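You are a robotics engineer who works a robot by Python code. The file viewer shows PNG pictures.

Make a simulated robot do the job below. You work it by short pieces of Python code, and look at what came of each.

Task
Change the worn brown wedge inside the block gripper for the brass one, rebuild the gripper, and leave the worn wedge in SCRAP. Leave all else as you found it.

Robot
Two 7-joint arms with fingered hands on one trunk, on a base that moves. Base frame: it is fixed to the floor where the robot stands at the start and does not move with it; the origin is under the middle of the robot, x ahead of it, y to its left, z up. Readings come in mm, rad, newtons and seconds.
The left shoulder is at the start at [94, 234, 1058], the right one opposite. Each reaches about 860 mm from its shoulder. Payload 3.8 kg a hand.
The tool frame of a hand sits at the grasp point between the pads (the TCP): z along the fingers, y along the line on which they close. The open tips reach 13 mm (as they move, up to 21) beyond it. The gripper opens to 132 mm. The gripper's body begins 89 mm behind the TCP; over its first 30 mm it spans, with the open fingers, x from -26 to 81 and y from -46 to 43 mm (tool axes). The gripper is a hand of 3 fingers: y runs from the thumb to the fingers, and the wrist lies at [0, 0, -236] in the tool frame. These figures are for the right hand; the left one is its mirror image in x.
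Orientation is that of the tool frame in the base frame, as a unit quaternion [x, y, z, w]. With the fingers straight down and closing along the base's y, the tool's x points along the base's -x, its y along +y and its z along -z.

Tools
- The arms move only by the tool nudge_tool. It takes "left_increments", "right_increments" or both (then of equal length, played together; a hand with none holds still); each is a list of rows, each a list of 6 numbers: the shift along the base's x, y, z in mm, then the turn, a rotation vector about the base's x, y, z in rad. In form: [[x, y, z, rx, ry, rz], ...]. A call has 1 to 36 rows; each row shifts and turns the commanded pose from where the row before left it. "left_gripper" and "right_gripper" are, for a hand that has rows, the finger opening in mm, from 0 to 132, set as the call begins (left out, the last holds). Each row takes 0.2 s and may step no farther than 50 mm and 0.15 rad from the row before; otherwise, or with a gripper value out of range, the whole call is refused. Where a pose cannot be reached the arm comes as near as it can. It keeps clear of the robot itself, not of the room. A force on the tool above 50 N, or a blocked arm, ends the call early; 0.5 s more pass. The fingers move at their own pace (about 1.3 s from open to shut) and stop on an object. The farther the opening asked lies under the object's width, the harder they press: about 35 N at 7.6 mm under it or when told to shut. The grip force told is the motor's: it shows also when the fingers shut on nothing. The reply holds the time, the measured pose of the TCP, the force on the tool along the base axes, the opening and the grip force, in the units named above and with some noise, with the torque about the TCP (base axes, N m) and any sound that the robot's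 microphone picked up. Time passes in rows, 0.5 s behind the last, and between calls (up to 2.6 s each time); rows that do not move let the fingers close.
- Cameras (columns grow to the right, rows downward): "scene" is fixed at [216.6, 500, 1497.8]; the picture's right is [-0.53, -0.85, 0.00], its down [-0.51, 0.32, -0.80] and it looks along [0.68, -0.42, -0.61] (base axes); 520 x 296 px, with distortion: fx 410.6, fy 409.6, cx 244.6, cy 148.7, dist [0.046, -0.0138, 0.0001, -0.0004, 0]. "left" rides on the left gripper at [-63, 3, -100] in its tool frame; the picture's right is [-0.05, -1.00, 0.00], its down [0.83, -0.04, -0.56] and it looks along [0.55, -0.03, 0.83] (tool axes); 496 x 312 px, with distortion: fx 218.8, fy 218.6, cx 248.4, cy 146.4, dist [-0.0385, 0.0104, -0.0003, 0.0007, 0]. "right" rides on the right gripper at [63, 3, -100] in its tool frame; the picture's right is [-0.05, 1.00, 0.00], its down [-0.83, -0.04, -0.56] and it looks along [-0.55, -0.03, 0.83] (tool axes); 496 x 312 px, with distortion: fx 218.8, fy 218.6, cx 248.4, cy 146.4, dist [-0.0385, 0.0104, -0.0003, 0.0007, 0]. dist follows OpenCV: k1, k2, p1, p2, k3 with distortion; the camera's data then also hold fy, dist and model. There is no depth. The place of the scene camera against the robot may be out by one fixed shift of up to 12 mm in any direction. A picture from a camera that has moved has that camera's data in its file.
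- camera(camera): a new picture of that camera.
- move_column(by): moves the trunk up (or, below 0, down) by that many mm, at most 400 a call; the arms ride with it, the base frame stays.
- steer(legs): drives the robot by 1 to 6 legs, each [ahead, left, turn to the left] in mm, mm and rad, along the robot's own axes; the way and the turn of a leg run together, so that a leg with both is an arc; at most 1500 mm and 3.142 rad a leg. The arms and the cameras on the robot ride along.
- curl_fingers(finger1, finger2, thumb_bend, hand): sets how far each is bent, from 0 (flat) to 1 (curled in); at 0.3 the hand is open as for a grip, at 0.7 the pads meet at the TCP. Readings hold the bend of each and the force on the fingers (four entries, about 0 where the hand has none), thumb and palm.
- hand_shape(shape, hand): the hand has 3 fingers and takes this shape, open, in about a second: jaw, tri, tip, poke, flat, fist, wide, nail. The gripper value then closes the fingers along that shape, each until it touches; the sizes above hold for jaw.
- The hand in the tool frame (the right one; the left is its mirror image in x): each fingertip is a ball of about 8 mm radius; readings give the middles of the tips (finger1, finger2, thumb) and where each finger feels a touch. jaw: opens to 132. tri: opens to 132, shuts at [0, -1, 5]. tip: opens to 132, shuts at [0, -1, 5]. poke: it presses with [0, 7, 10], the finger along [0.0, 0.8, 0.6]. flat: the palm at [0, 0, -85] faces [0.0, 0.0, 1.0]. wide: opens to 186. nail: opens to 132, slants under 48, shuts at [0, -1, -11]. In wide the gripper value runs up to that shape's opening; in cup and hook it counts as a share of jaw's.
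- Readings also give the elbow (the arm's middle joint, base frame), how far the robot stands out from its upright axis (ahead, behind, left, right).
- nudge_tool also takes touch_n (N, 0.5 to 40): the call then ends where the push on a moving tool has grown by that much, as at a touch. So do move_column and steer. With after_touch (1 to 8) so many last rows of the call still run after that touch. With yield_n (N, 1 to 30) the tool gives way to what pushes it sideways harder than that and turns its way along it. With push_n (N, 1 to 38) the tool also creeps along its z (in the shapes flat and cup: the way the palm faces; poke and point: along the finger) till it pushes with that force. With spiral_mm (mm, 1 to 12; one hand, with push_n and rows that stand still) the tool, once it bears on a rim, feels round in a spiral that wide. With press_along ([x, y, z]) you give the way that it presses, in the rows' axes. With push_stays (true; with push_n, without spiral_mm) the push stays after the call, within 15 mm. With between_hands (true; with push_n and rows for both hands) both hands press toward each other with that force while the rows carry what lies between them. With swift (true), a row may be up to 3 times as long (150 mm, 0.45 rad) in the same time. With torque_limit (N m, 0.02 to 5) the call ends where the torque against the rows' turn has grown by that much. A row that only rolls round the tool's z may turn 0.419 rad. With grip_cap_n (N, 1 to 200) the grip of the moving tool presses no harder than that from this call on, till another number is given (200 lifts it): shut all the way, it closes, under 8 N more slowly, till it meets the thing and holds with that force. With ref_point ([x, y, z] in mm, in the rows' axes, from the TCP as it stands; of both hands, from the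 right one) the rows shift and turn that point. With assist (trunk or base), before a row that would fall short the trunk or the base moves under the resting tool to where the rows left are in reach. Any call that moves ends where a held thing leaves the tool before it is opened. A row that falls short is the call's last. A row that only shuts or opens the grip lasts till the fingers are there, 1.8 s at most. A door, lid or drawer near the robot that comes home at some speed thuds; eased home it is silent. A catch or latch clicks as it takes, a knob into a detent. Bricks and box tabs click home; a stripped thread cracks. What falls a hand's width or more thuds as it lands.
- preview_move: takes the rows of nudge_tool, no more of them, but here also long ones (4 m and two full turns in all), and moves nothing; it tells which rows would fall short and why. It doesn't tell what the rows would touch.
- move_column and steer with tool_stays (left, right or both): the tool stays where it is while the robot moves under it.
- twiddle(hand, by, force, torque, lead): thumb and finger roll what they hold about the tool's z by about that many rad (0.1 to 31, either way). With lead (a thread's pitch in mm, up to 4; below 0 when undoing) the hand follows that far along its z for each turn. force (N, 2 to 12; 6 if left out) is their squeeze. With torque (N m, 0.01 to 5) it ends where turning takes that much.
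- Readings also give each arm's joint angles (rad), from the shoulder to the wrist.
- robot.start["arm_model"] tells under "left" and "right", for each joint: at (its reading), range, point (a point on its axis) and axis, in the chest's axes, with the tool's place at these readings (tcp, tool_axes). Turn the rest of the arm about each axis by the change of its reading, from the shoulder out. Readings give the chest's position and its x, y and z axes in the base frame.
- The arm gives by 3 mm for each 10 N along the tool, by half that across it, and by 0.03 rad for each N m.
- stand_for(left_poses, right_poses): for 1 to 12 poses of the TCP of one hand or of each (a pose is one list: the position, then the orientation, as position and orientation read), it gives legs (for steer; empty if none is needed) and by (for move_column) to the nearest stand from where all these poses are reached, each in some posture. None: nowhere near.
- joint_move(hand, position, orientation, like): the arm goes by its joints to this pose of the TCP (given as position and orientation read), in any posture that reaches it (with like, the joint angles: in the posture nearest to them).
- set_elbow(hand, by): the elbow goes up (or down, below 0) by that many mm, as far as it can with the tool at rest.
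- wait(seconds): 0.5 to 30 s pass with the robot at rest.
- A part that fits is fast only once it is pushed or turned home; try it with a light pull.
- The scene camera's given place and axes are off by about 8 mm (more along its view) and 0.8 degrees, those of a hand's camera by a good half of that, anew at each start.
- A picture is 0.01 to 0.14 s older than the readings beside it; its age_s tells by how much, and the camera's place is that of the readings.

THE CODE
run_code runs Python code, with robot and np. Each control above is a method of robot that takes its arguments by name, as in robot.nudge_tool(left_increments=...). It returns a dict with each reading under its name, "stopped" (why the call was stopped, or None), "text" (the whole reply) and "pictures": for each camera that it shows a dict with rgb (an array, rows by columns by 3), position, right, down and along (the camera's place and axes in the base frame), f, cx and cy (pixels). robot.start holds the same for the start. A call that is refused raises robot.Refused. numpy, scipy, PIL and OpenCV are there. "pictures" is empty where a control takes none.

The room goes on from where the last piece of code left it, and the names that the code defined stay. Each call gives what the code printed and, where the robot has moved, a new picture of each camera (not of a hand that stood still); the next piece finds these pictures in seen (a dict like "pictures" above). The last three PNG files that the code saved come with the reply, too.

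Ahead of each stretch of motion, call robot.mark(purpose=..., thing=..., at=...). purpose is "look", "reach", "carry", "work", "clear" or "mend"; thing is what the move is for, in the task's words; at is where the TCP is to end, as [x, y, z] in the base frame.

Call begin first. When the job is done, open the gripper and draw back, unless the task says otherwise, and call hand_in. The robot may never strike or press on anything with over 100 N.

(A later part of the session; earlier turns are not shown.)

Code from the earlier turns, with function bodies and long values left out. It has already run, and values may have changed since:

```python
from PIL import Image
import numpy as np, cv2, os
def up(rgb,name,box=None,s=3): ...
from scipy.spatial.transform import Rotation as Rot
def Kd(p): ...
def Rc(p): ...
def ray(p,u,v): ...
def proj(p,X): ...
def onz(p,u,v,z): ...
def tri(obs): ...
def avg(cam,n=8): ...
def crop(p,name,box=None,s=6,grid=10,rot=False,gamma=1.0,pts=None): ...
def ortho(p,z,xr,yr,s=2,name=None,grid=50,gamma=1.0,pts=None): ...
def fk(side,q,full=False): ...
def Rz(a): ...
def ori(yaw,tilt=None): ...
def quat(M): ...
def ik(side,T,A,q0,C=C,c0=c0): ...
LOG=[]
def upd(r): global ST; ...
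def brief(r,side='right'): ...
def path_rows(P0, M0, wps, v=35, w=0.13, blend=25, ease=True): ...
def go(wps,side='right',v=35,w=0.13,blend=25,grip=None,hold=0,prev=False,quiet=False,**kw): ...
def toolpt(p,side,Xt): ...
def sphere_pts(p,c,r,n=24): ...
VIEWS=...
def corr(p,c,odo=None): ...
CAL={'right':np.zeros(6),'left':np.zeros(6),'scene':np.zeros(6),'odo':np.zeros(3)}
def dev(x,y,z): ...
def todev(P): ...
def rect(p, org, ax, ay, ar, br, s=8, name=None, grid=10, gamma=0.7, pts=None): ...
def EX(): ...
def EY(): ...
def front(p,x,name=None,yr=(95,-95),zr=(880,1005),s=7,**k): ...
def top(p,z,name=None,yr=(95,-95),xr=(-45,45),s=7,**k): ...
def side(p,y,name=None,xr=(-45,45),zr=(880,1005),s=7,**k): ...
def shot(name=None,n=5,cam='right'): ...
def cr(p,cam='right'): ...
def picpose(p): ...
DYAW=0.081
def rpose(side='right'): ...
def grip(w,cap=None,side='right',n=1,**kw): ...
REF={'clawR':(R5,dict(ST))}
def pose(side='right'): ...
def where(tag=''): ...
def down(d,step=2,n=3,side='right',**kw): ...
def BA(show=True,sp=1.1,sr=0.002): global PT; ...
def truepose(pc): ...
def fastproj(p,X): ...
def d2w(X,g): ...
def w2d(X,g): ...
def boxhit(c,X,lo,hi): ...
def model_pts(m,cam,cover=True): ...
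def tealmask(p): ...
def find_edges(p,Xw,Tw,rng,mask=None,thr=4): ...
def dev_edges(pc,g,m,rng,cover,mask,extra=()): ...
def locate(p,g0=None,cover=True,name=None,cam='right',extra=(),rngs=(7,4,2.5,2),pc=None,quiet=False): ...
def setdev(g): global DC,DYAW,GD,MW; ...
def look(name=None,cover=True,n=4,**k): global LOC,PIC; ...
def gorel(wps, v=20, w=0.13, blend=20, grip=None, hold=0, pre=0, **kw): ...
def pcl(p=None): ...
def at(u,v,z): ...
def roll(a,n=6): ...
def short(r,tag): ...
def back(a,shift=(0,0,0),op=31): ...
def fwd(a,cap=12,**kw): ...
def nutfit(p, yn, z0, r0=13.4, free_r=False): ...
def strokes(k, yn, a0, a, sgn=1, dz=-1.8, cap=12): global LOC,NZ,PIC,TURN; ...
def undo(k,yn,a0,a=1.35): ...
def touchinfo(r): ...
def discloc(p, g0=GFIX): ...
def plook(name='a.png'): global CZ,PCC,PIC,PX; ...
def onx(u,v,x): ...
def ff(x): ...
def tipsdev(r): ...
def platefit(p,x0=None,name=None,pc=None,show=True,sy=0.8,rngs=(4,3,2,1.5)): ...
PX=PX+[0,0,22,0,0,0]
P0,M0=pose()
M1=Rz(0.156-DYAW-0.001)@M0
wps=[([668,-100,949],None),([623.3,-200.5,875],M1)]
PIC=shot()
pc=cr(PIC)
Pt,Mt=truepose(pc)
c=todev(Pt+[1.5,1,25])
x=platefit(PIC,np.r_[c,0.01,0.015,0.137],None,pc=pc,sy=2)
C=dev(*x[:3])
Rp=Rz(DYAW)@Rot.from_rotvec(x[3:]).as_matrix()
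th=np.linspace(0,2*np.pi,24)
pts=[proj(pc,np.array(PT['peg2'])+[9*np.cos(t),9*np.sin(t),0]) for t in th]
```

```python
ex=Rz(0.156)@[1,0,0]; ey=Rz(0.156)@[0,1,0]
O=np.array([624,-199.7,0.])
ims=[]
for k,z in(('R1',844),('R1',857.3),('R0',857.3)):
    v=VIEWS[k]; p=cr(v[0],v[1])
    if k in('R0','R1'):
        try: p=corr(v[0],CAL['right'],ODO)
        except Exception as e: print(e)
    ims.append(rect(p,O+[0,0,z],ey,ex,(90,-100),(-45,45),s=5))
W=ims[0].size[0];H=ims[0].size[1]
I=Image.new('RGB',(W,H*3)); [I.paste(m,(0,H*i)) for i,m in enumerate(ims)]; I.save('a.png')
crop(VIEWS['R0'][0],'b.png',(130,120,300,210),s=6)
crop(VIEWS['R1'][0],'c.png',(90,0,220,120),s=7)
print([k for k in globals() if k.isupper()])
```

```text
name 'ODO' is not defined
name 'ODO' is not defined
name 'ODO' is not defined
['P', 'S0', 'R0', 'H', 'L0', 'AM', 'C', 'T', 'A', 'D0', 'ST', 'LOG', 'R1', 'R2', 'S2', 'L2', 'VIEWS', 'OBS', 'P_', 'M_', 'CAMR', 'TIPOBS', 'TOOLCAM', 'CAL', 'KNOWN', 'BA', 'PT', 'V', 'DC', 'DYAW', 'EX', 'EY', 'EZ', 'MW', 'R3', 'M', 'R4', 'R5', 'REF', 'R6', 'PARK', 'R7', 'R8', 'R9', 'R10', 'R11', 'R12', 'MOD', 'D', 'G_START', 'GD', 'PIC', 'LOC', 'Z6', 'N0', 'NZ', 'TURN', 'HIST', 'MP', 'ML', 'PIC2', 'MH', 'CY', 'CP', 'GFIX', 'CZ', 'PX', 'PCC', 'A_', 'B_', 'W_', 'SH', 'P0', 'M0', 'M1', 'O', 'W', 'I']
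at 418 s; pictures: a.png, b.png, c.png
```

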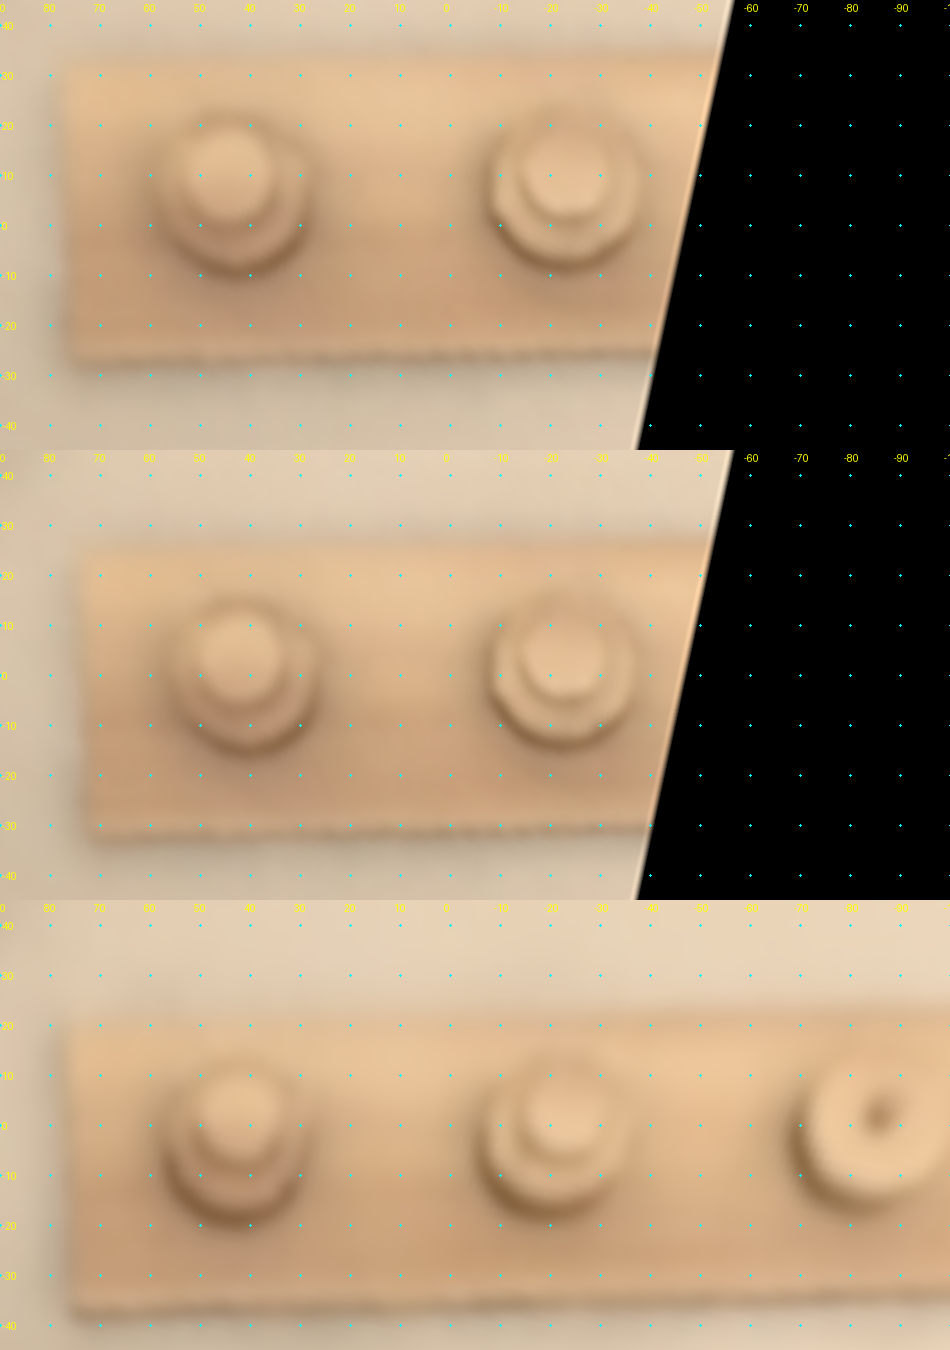

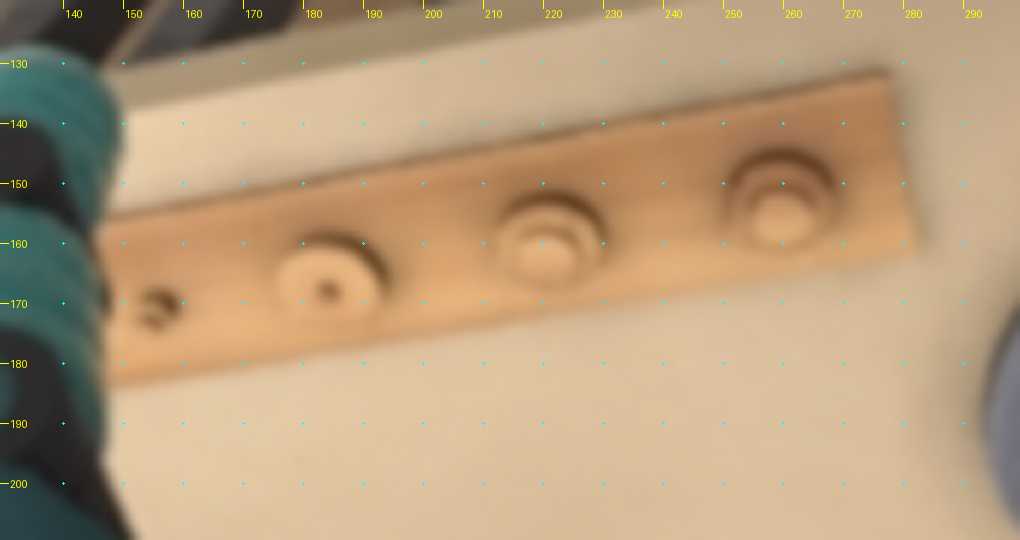

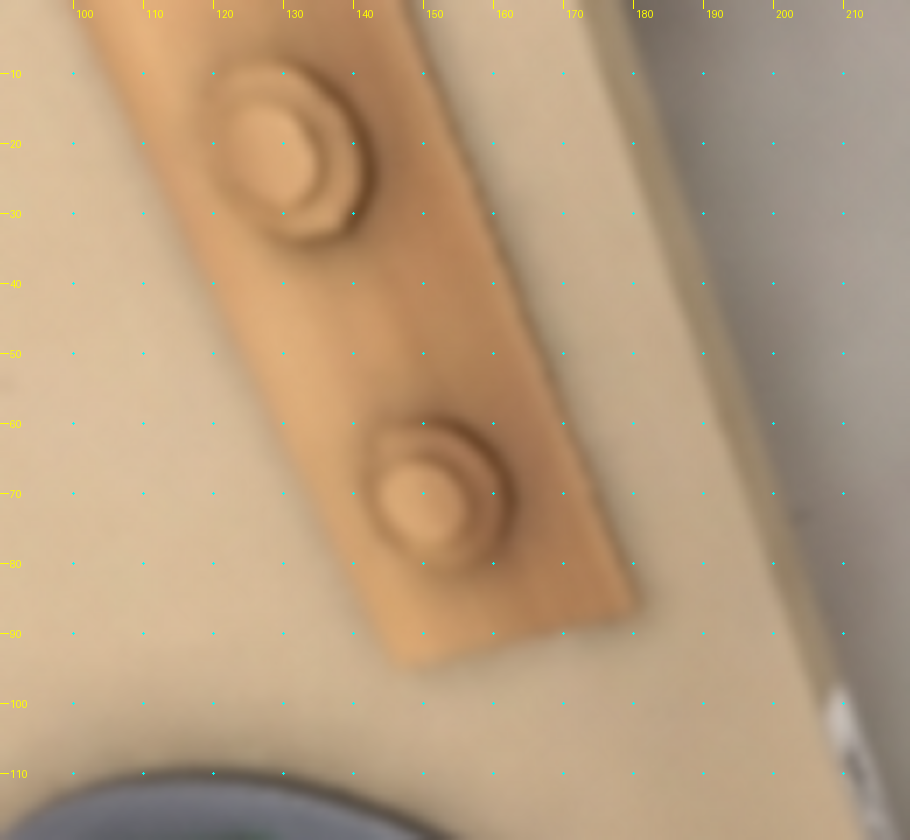

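```python
def pfit(name=None,show=True,sy=2):
    global PIC,PC2,CPL,RPL
    PIC=shot(); pc=cr(PIC); Pt,Mt=truepose(pc); PC2=pc
    Rg=Rz(-DYAW)@RPL
    x=platefit(PIC,np.r_[todev(CPL),Rot.from_matrix(Rg).as_rotvec()],name,pc=pc,sy=sy,show=False)
    CPL=dev(*x[:3]); RPL=Rz(DYAW)@Rot.from_rotvec(x[3:]).as_matrix()
    print('plate centre',CPL,'yaw %.3f'%np.arctan2(RPL[1,0],RPL[0,0]),'normal',np.round(RPL[:,2],3).tolist(),'in tool',Mt.T@(CPL-Pt),'tcp',Pt)
CPL=C.copy(); RPL=Rp.copy()
rows=[[-0.3,0.3,-3,0,0,0.002],[-0.3,0.3,-6,0,0,0.003],[0,0.3,-7,0,0,0.002],[0,0,-6,0,0,0],[0,0,-4,0,0,0],[0,0,-3,0,0,0],[0,0,-2,0,0,0]]
r=upd(robot.nudge_tool(right_increments=rows,right_gripper=30,touch_n=4)); brief(r); print(r['right_fingertips'])
CPL=CPL+[0,0,-31]; pfit('a.png'); crop(PIC,'b.png',s=2,grid=0,rot=True)
```

```text
t 420.4 stop None pos [ 622.  -197.7  844.7] yaw,ry,rx [1.734, 0.031, -0.005] F [-0.1, -0.6, -1.3] Tq [0.01, -0.01, 0.0] w 29.9 gf 0.0 ff [0.4, 0.4, 0.0, 0.0, 0.8, 0.0]
   >> right joints allow a turn about the tool's z of: [4.887, -0.873]
   >> stops so far: 1, the hardest at 76 N
[[12.6, 22.7, -11.0], [-11.6, 23.0, -11.1], [-0.4, -23.9, -11.6]]
plate centre [ 630.65 -197.96  869.21] yaw 0.161 normal [-0.024, -0.013, 1.0] in tool [ -0.88  -5.54 -24.84] tcp [ 624.46 -199.88  844.58]
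at 421 s; pictures: scene, right, a.png, b.png
```

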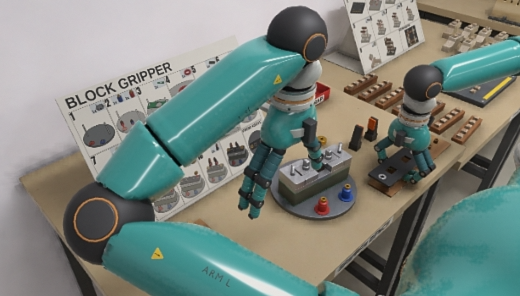

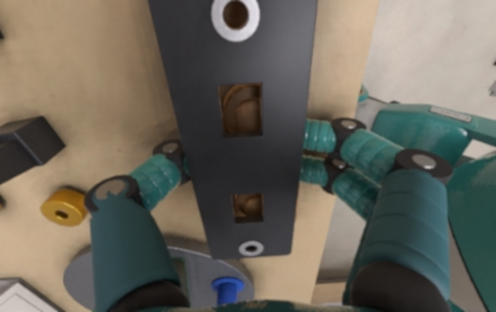

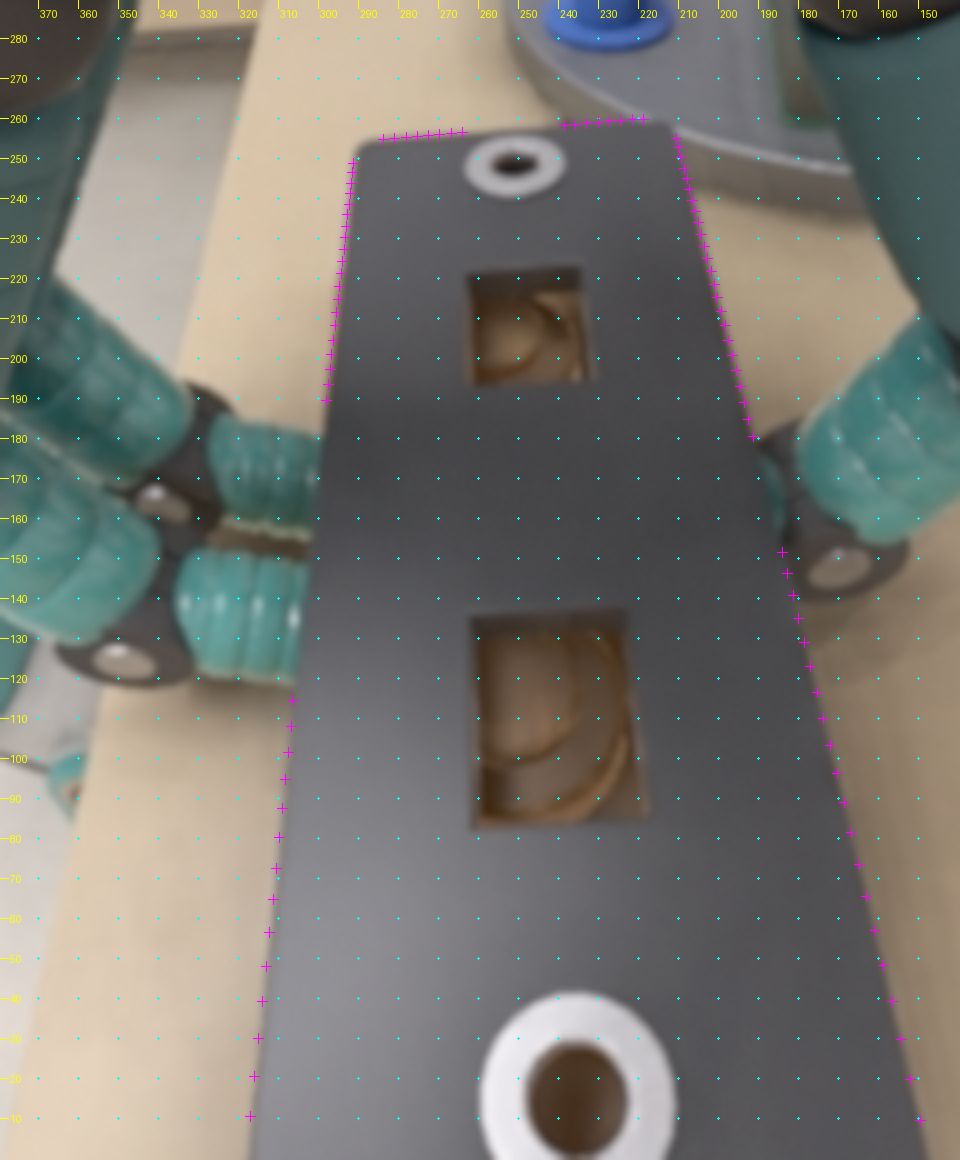

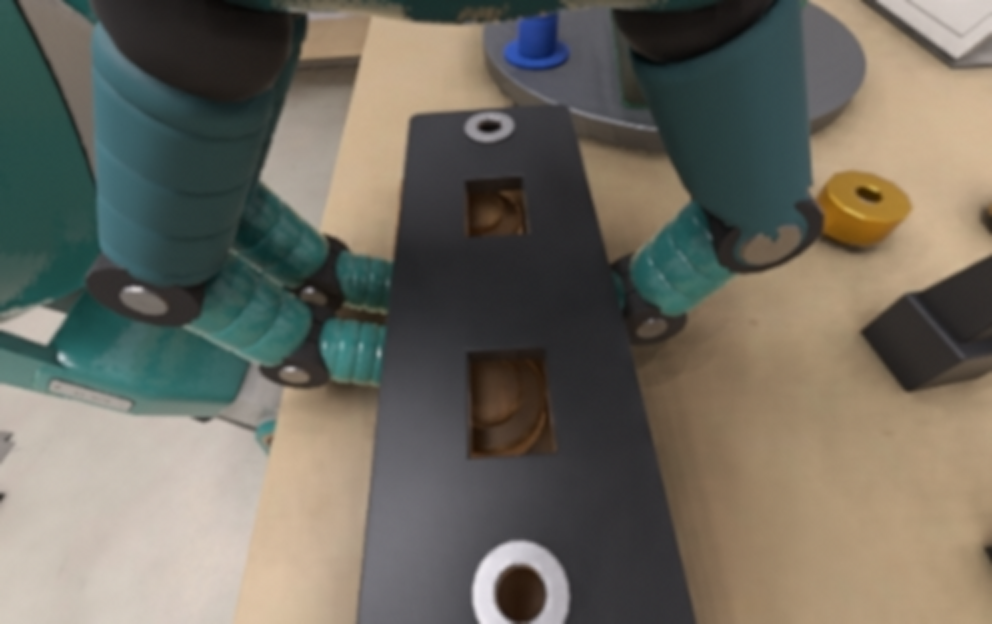

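```python
for q in LOG:
    if q.get('right_shape')=='nail': print(q['right_gripper_width'],q['right_fingertips'][0],q['right_fingertips'][2],end=' | ')
print()
rows=[list(np.r_[-a*ex+[0,0,b],0,0,0]) for a,b in((1.5,-.3),(3,-.5),(3,-.5),(2,-.6),(0.5,-.7),(0,-.7),(0,-.7),(0,-.7),(0,-.7))]
r=upd(robot.nudge_tool(right_increments=rows,touch_n=2.5)); brief(r); print(r['right_fingertips'],r['right_touch'])
CPL=CPL-10*ex+[0,0,-4]; pfit('a.png'); print('c',(CPL-[625.3,-199.5,0])@ex,(CPL-[625.3,-199.5,0])@ey)
```

```text
130.7 [11.3, 70.3, 6.9] [-0.1, -72.7, 5.5] | 29.5 [12.4, 22.5, -10.7] [0.0, -23.7, -12.9] | 124.2 [11.6, 72.1, 4.7] [-0.3, -73.6, 5.0] | 62.8 [12.2, 37.4, -1.4] [0.1, -39.8, -0.4] | 62.0 [11.6, 38.9, -0.4] [-0.2, -40.0, -2.5] | 50.0 [12.6, 32.1, -10.2] [0.7, -33.8, -10.8] | 46.5 [12.7, 29.7, -11.2] [-0.4, -31.6, -11.7] | 43.2 [12.7, 29.7, -11.2] [0.0, -31.4, -11.7] | 43.7 [11.3, 31.3, -11.1] [0.0, -31.4, -11.7] | 43.1 [11.6, 30.1, -9.8] [0.0, -31.4, -11.7] | 41.7 [12.5, 28.5, -11.9] [-0.3, -29.6, -12.8] | 50.4 [12.3, 32.9, -9.4] [0.6, -33.6, -9.9] | 51.4 [12.2, 34.0, -7.7] [0.4, -35.1, -9.0] | 50.5 [12.1, 32.4, -8.7] [-0.1, -33.5, -11.8] | 37.5 [11.8, 26.5, -11.0] [-0.2, -27.1, -12.1] | 31.1 [11.5, 24.2, -11.4] [0.2, -24.3, -12.4] | 30.0 [11.3, 22.6, -10.9] [0.2, -24.3, -12.4] | 25.5 [12.2, 20.9, -10.8] [0.1, -21.2, -11.8] | 22.9 [11.7, 19.8, -10.7] [0.1, -21.2, -11.8] | 29.9 [12.6, 22.7, -11.0] [-0.4, -23.9, -11.6] | 
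t 422.7 stop stopped in row 8 (right hand): the force on the tool changed by as much as was asked; the commanded pose now lies on the row's line, as far along as the tool got pos [ 611.9 -201.4  841.9] yaw,ry,rx [1.734, 0.031, -0.005] F [0.0, 0.6, 2.2] Tq [0.01, -0.07, -0.02] w 29.8 gf 0.1 ff [0.4, 0.4, 0.0, 0.0, 4.1, 0.0]
   >> right joints allow a turn about the tool's z of: [4.887, -0.873]
   >> stops so far: 1, the hardest at 76 N
   >> stopped in row 8 (right hand): the force on the tool changed by as much as was asked; the commanded pose now lies on the row's line, as far along as the tool got
[[12.1, 23.2, -10.6], [-11.6, 23.0, -11.1], [-0.4, -23.9, -11.6]] [[12.2, 22.9, -18.2], [-11.1, 21.8, -18.5], [0.2, -26.4, -7.0]]
plate centre [ 619.65 -199.02  867.8 ] yaw 0.162 normal [-0.029, -0.028, 0.999] in tool [ -0.81  -5.78 -25.03] tcp [ 613.27 -200.94  842.98]
c -5.509730793935544 1.3556090955383824
at 423 s; pictures: scene, right, a.png
```

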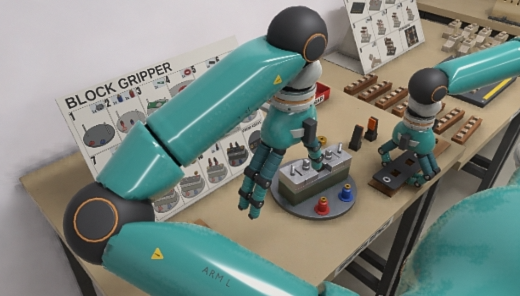

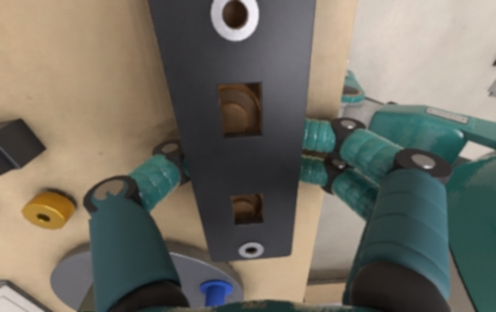

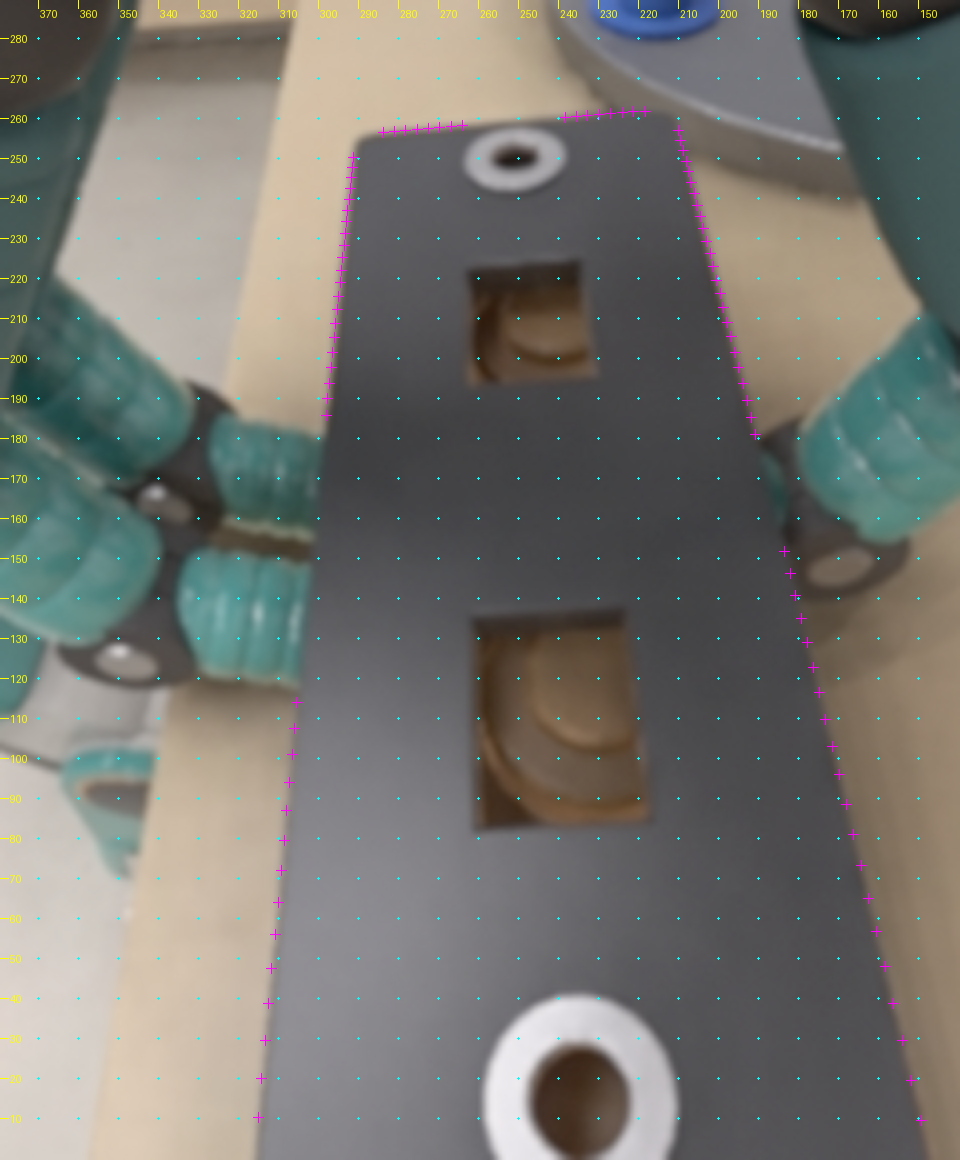

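```python
def washers(p=None):
    # near washer centre in plate coordinates
    I=rect(PC2,CPL+RPL@np.array([0,0,1.0]),RPL[:,1],RPL[:,0],(-52,-80),(-14,14),s=10,grid=0,gamma=1.0)
    J=rect(PC2,CPL+RPL@np.array([0,0,1.0]),RPL[:,1],RPL[:,0],(80,52),(-14,14),s=10,grid=0,gamma=1.0)
    out=[]
    for im,y0 in((I,-52),(J,80)):
        a=np.array(im).astype(float); m=a.min(2); th=(np.percentile(m,95)+np.percentile(m,30))/2
        k=(m>th).astype(np.uint8); n,lab,st,ce=cv2.connectedComponentsWithStats(k)
        j=np.argmin([np.hypot(*(ce[i]-140))-st[i,4]/200 for i in range(1,n)])+1
        x,y,w,h=st[j,:4]; out.append((round(14-(y+h/2)/10,1),round(y0-(x+w/2)/10,1),w/10,h/10))
    print('washers',out); return I,J
washers()
ref=24*ex+[0,0,11]
rows=[list(np.r_[0,0,dz,ey*da]) for dz,da in((0.8,-0.008),(0.5,-0.018),(0.2,-0.018),(0,-0.014),(0,-0.005))]
r=upd(robot.nudge_tool(right_increments=rows,ref_point=list(map(float,ref)))); brief(r)
RPL=Rot.from_rotvec(-0.063*ey).as_matrix()@RPL; pfit(); washers()
r=grip(25,n=2)
pfit('a.png'); washers(); print('c',(CPL-[625.3,-199.5,0])@ex,(CPL-[625.3,-199.5,0])@ey)
```

```text
washers [(np.float64(-0.4), np.float64(-65.2), np.float64(12.8), np.float64(16.4)), (np.float64(-0.3), np.float64(67.2), np.float64(17.5), np.float64(16.6))]
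t 424.2 stop None pos [ 612.4 -201.1  841. ] yaw,ry,rx [1.737, -0.031, 0.005] F [-1.9, -0.2, 0.6] Tq [-0.03, 0.05, 0.04] w 30.6 gf 0.0 ff [2.3, 1.4, 0.1, 0.0, 1.2, 0.1]
   >> right joints allow a turn about the tool's z of: [4.887, -1.047]
   >> stops so far: 1, the hardest at 76 N
plate centre [ 618.62 -198.07  866.84] yaw 0.175 normal [-0.191, 0.033, 0.981] in tool [ -4.25  -5.38 -24.49] tcp [ 614.71 -203.08  842.21]
washers [(np.float64(0.7), np.float64(-68.4), np.float64(13.5), np.float64(16.2)), (np.float64(0.7), np.float64(64.2), np.float64(17.9), np.float64(16.4))]
t 425.1 stop None pos [ 612.4 -201.1  840.9] yaw,ry,rx [1.737, -0.029, 0.004] F [-1.2, 0.1, -0.1] Tq [0.01, 0.03, -0.01] w 30.1 gf 2.4 ff [2.2, 1.9, 0.0, 0.0, 0.7, 0.0]
   >> right joints allow a turn about the tool's z of: [4.887, -1.047]
   >> stops so far: 1, the hardest at 76 N
   tips [[11.6, 21.8, -11.0], [-12.3, 23.8, -9.8], [0.0, -22.6, -11.7]]
plate centre [ 619.57 -200.81  867.14] yaw 0.172 normal [-0.103, 0.05, 0.993] in tool [ -1.4   -5.9  -24.99] tcp [ 614.66 -203.09  842.01]
washers [(np.float64(-0.4), np.float64(-65.4), np.float64(13.7), np.float64(16.4)), (np.float64(0.0), np.float64(69.2), np.float64(21.7), np.float64(28.0))]
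c -5.860097603847847 -0.4041122068404775
at 425 s; pictures: scene, right, a.png
```

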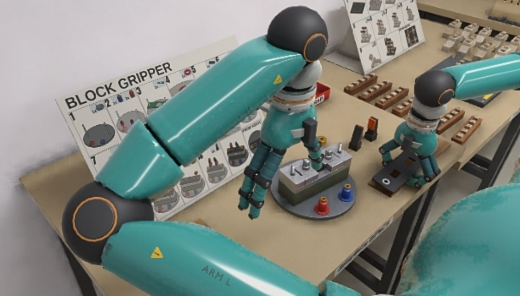

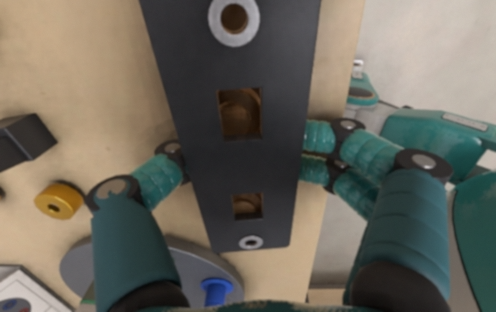

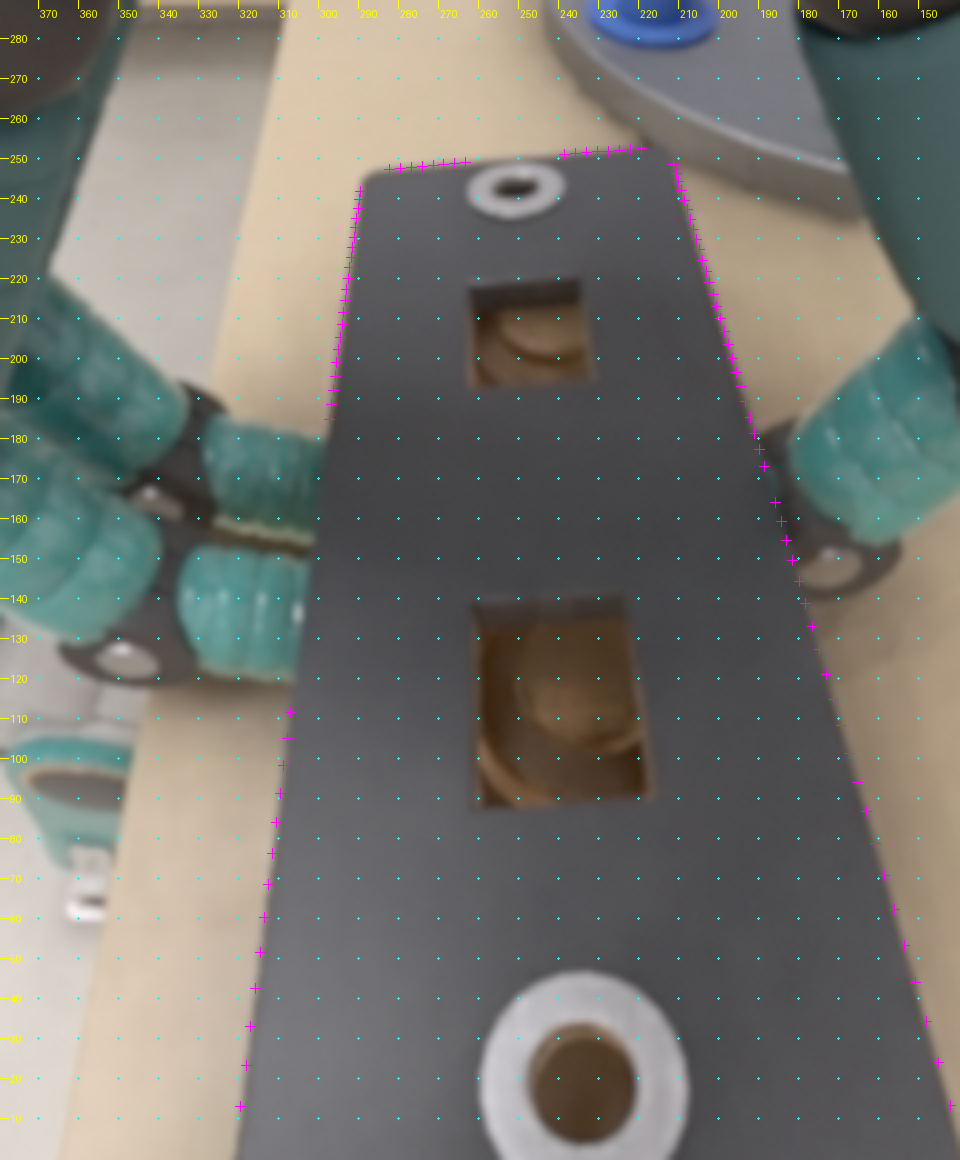

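```python
r=upd(robot.nudge_tool(right_increments=[[0,0,0.7,0,0,0],[0,0,1.0,0,0,0],[0,0,1.0,0,0,0],[0,0,0.3,0,0,0],[0]*6,[0]*6])); brief(r); print(r['right_fingertips'])
CPL=CPL+[0,0,3]; RPL=Rz(0.17)@Rot.from_rotvec([0.0,-0.08,0]).as_matrix()
pfit('a.png'); washers(); print('c',(CPL-[625.3,-199.5,0])@ex,(CPL-[625.3,-199.5,0])@ey)
```

```text
t 426.4 stop None pos [ 611.3 -201.   844.7] yaw,ry,rx [1.737, -0.031, 0.005] F [-0.3, 0.1, -1.1] Tq [0.0, 0.02, -0.05] w 27.5 gf 3.1 ff [0.3, 0.4, 0.0, 0.1, 0.8, 0.0]
   >> right joints allow a turn about the tool's z of: [4.887, -1.047]
   >> stops so far: 1, the hardest at 76 N
[[11.1, 21.1, -10.9], [-11.8, 20.9, -11.3], [0.3, -21.7, -11.6]]
plate centre [ 620.94 -201.01  869.63] yaw 0.170 normal [-0.091, -0.019, 0.996] in tool [ -1.02  -6.66 -25.7 ] tcp [ 615.23 -203.01  843.75]
washers [(np.float64(-0.2), np.float64(-65.2), np.float64(13.2), np.float64(16.5)), (np.float64(-0.2), np.float64(67.2), np.float64(17.3), np.float64(16.5))]
c -4.541660480809672 -0.8161525159101823
at 426 s; pictures: scene, a.png
```

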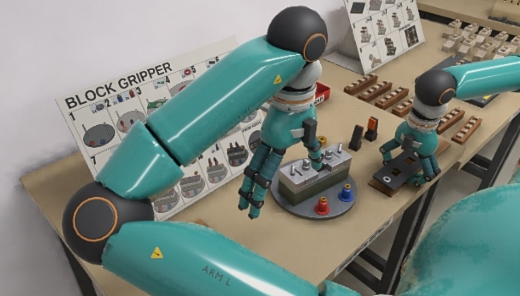

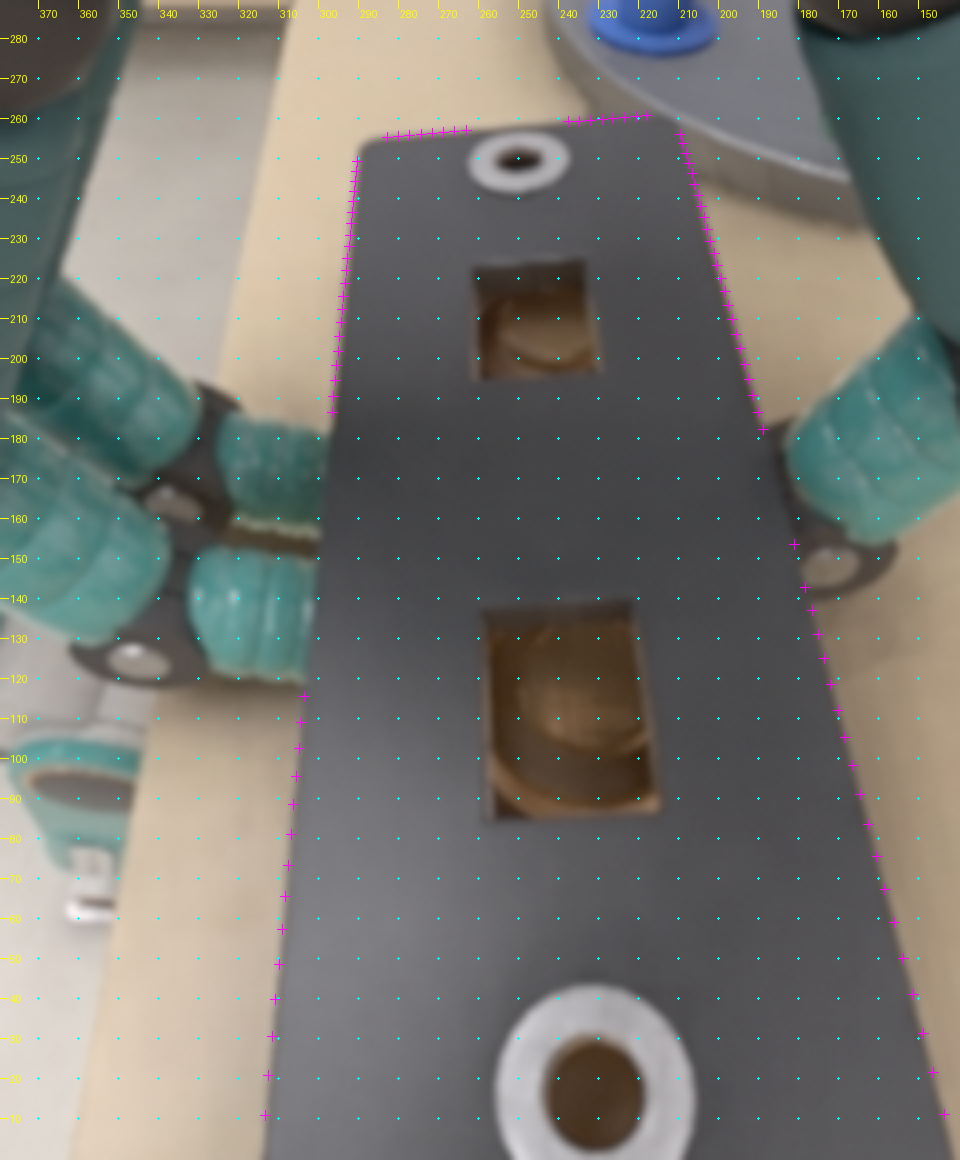

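```python
def st(r):
    t=np.array(r['right_fingertips']); Pt,Mt=truepose(PC2); y=(Mt.T@(CPL-4.4*RPL[:,2]-Pt))[1]
    print('c %.1f %.1f'%((CPL-[625.3,-199.5,0])@ex,(CPL-[625.3,-199.5,0])@ey),'depth fingers %.1f %.1f thumb %.1f'%(y+28-t[0,1],y+28-t[1,1],t[2,1]-(y-28)))
r=grip(20,cap=4,n=4)
pfit('a.png'); washers(); st(r)
```

```text
t 427.7 stop None pos [ 611.2 -201.   844.6] yaw,ry,rx [1.737, -0.028, 0.005] F [0.8, -0.4, -0.5] Tq [0.01, 0.01, -0.01] w 22.3 gf 3.1 ff [0.4, 0.3, 0.0, 0.0, 1.1, 0.0]
   >> right joints allow a turn about the tool's z of: [4.887, -1.047]
   >> stops so far: 1, the hardest at 76 N
   tips [[11.6, 17.5, -10.9], [-12.6, 19.2, -12.0], [0.4, -20.2, -12.8]]
plate centre [ 619.02 -201.16  870.54] yaw 0.171 normal [-0.07, -0.014, 0.997] in tool [ -1.07  -4.79 -26.77] tcp [ 615.19 -202.91  843.65]
washers [(np.float64(-0.3), np.float64(-65.3), np.float64(13.0), np.float64(16.5)), (np.float64(-0.2), np.float64(67.1), np.float64(17.6), np.float64(16.5))]
c -6.5 -0.7 depth fingers 5.5 3.8 thumb 12.8
at 428 s; pictures: scene, right, a.png
```

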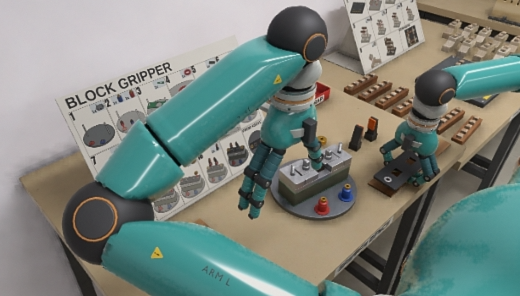

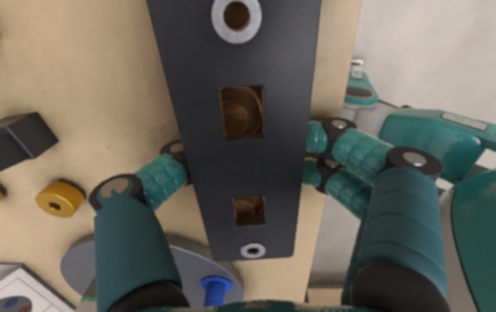

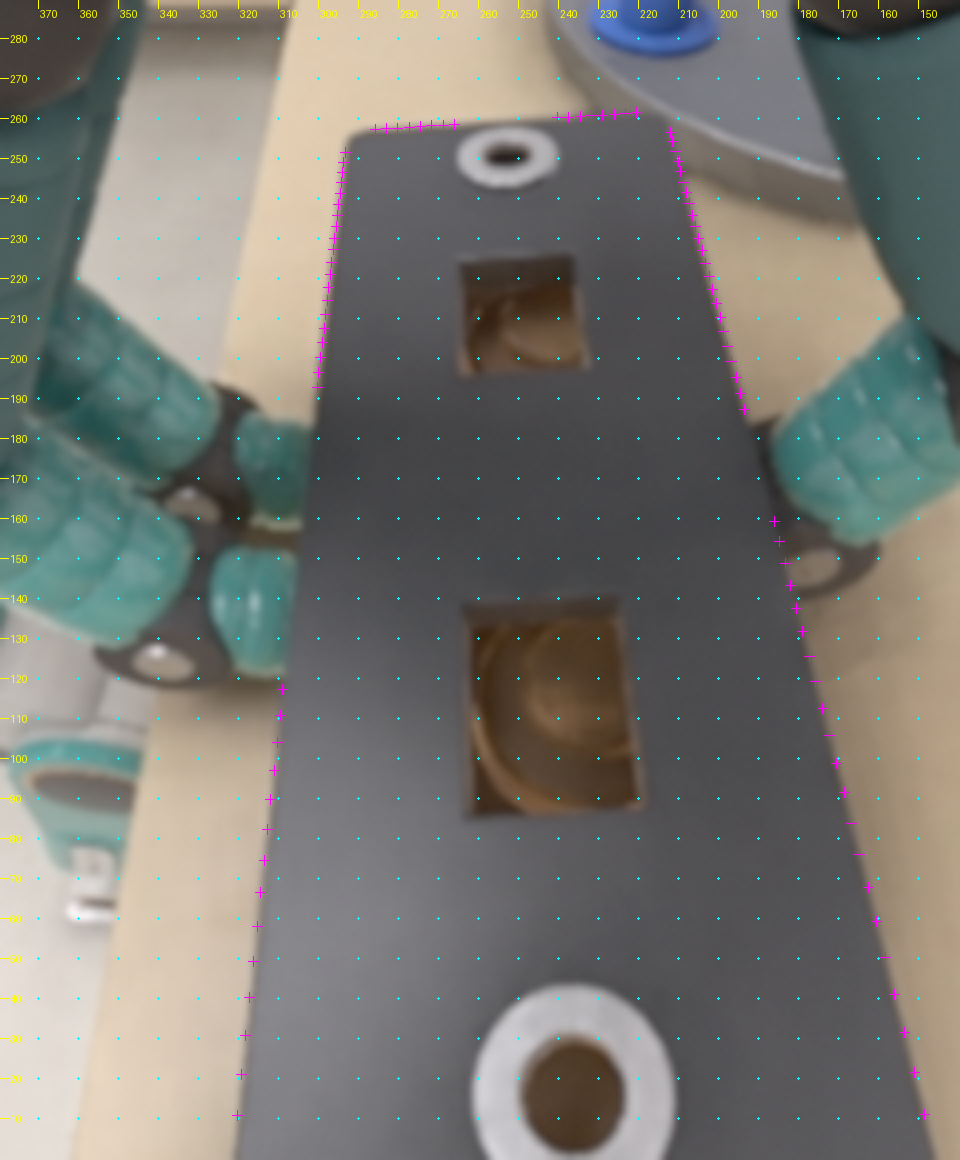

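```python
rows=[list(np.r_[ex*dx+[0,0,dz],ey*da]) for dx,dz,da in((1,0.8,-0.008),(2,0.7,-0.014),(2,0.3,-0.010),(1,0,-0.003))]
r=upd(robot.nudge_tool(right_increments=rows,ref_point=list(map(float,20*ex+[0,0,11])))); brief(r)
CPL=CPL+5*ex+[0,0,1]; RPL=Rot.from_rotvec(-0.025*ey).as_matrix()@RPL; pfit(); st(r)
r=grip(27,n=2)
pfit('a.png'); washers(); st(r)
```

```text
t 429.0 stop None pos [ 618.8 -198.6  845.8] yaw,ry,rx [1.738, -0.063, 0.012] F [-0.3, 0.4, -0.8] Tq [0.0, -0.01, -0.01] w 19.8 gf 1.2 ff [0.4, 0.4, 0.1, 0.0, 0.8, 0.0]
   >> right joints allow a turn about the tool's z of: [4.887, -1.047]
   >> stops so far: 1, the hardest at 76 N
plate centre [ 622.85 -199.52  872.25] yaw 0.173 normal [-0.094, -0.021, 0.995] in tool [ -0.93  -3.61 -26.89] tcp [ 621.1  -200.79  845.18]
c -2.4 0.4 depth fingers 7.3 6.5 thumb 13.4
t 429.9 stop None pos [ 618.9 -198.6  845.4] yaw,ry,rx [1.738, -0.063, 0.012] F [-0.4, 0.1, -2.2] Tq [-0.01, 0.03, 0.0] w 26.6 gf 0.1 ff [0.3, 0.4, 0.0, 0.1, 0.5, 0.0]
   >> right joints allow a turn about the tool's z of: [4.887, -1.047]
   >> stops so far: 1, the hardest at 76 N
   tips [[11.9, 23.1, -10.9], [-11.2, 21.6, -10.9], [0.3, -23.1, -12.0]]
plate centre [ 619.86 -200.19  871.4 ] yaw 0.168 normal [-0.086, -0.034, 0.996] in tool [ -0.74  -0.48 -26.71] tcp [ 621.14 -200.75  844.71]
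washers [(np.float64(-0.4), np.float64(-64.9), np.float64(12.8), np.float64(16.6)), (np.float64(-0.4), np.float64(67.2), np.float64(18.0), np.float64(16.4))]
c -5.5 0.2 depth fingers 4.3 5.8 thumb 5.5
at 430 s; pictures: scene, right, a.png
```

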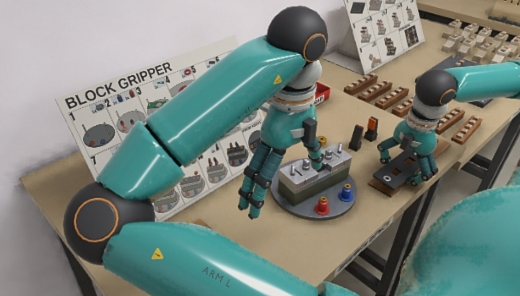

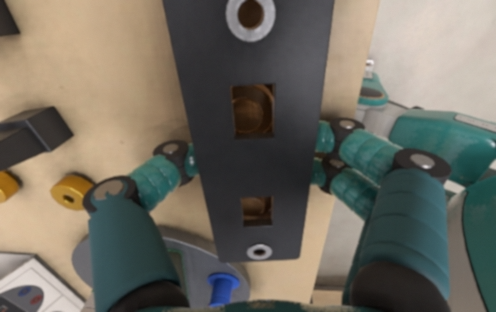

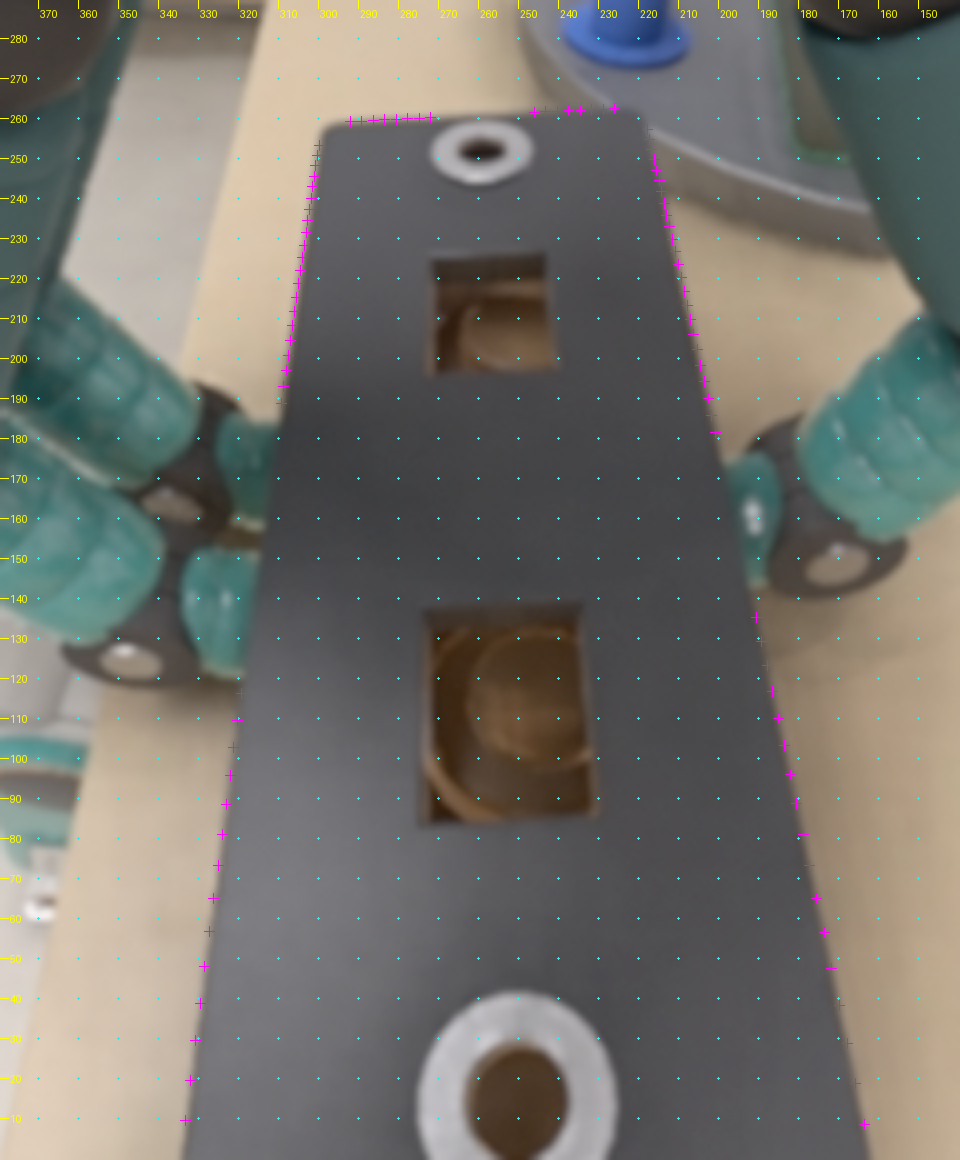

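```python
rows=[list(np.r_[ex*dx,0,0,0]) for dx in(1.5,3,3,2,0.5)]
r=upd(robot.nudge_tool(right_increments=rows,right_gripper=33)); brief(r)
CPL=CPL+7*ex; pfit('a.png'); washers(); st(r)
```

```text
t 431.3 stop None pos [ 629.6 -198.1  845.7] yaw,ry,rx [1.738, -0.063, 0.015] F [0.6, 0.5, -0.5] Tq [0.0, -0.01, -0.02] w 34.0 gf 0.2 ff [0.5, 0.3, 0.1, 0.1, 0.9, 0.0]
   >> right joints allow a turn about the tool's z of: [4.887, -1.047]
   >> stops so far: 1, the hardest at 76 N
plate centre [ 626.21 -198.51  872.09] yaw 0.162 normal [-0.046, -0.005, 0.999] in tool [ -0.25   2.62 -25.77] tcp [ 630.45 -198.05  846.54]
washers [(np.float64(-0.3), np.float64(-64.4), np.float64(12.4), np.float64(16.5)), (np.float64(-0.3), np.float64(67.8), np.float64(17.5), np.float64(16.6))]
c 1.1 0.8 depth fingers 5.4 5.7 thumb -0.2
at 431 s; pictures: scene, right, a.png
```

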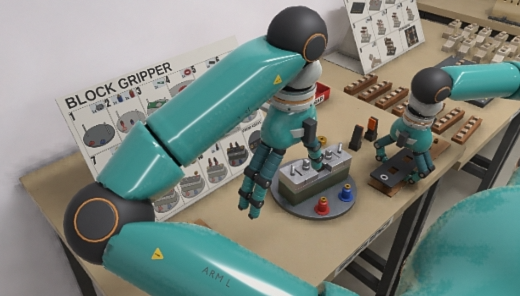

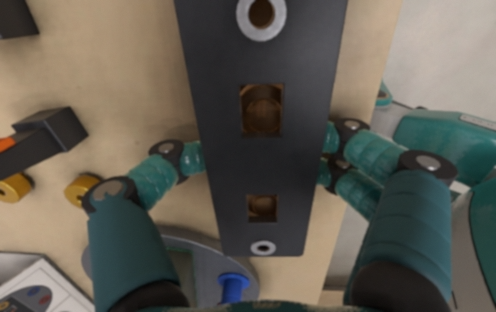

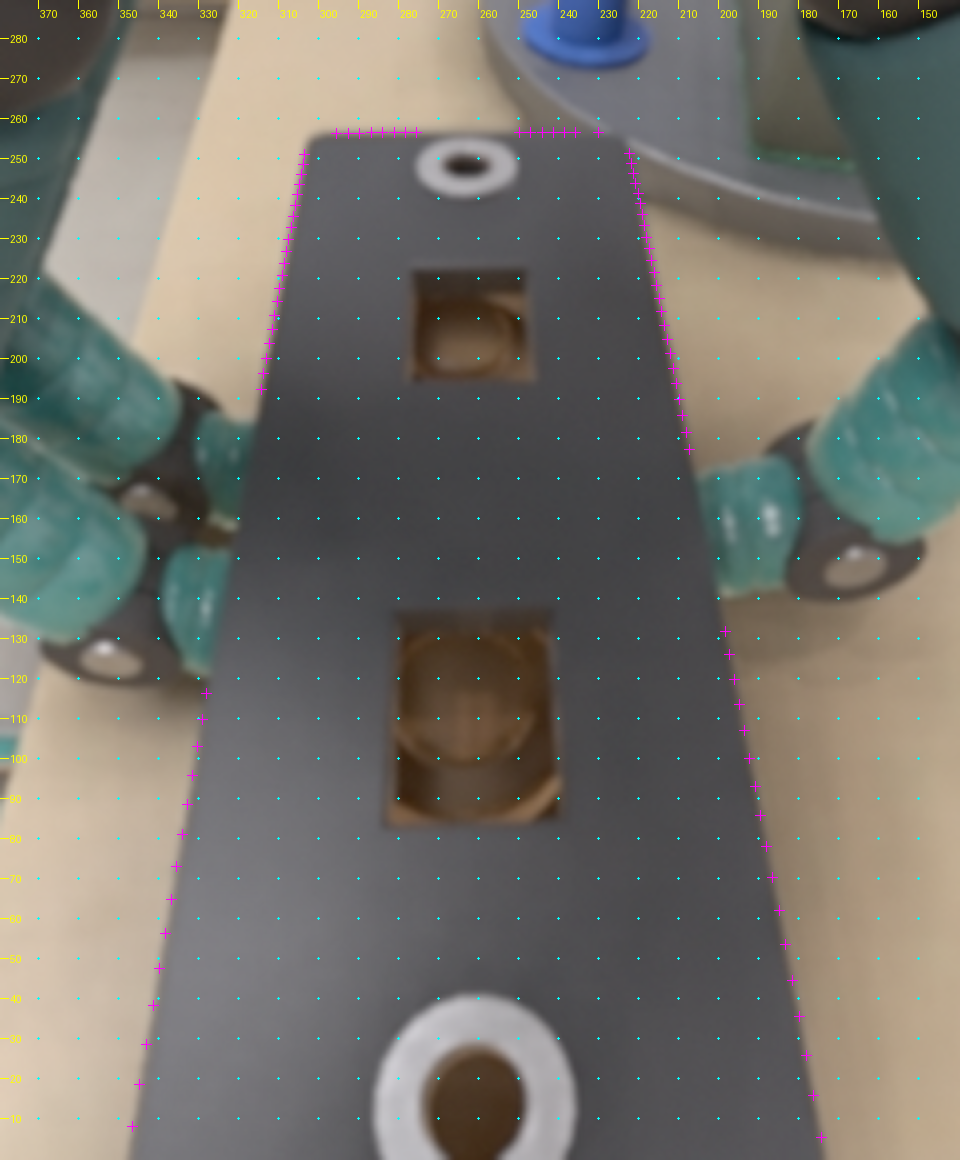

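```python
rows=[list(np.r_[0,0,dz,ey*da]) for dz,da in((-0.3,0.012),(-0.4,0.022),(-0.4,0.022),(-0.5,0.012),(-0.5,0),(-0.5,0),(-0.5,0),(-0.5,0),(-0.5,0))]
r=upd(robot.nudge_tool(right_increments=rows,ref_point=list(map(float,-25*ex+[0,0,11])),touch_n=2.5)); brief(r)
CPL=CPL+[0,0,-5]; RPL=Rot.from_rotvec(0.068*ey).as_matrix()@RPL; pfit('a.png'); washers(); st(r)
```

```text
t 433.8 stop stopped in row 9 (right hand): the force on the tool changed by as much as was asked; the commanded pose now lies on the row's line, as far along as the tool got pos [ 628.8 -198.7  842.8] yaw,ry,rx [1.738, -0.001, 0.002] F [-0.5, 0.5, 0.5] Tq [-0.03, 0.0, 0.01] w 32.4 gf 0.1 ff [2.6, 0.4, 0.0, 0.0, 0.9, 0.0]
   >> right joints allow a turn about the tool's z of: [4.887, -1.047]
   >> stops so far: 1, the hardest at 76 N
   >> stopped in row 9 (right hand): the force on the tool changed by as much as was asked; the commanded pose now lies on the row's line, as far along as the tool got
plate centre [ 627.49 -199.22  869.07] yaw 0.164 normal [0.002, -0.013, 1.0] in tool [ -0.65   2.69 -26.13] tcp [ 630.2  -199.37  842.94]
washers [(np.float64(-0.4), np.float64(-64.8), np.float64(12.3), np.float64(16.4)), (np.float64(-0.3), np.float64(67.0), np.float64(17.5), np.float64(16.7))]
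c 2.2 -0.1 depth fingers 6.2 6.5 thumb 0.2
at 434 s; pictures: scene, right, a.png
```

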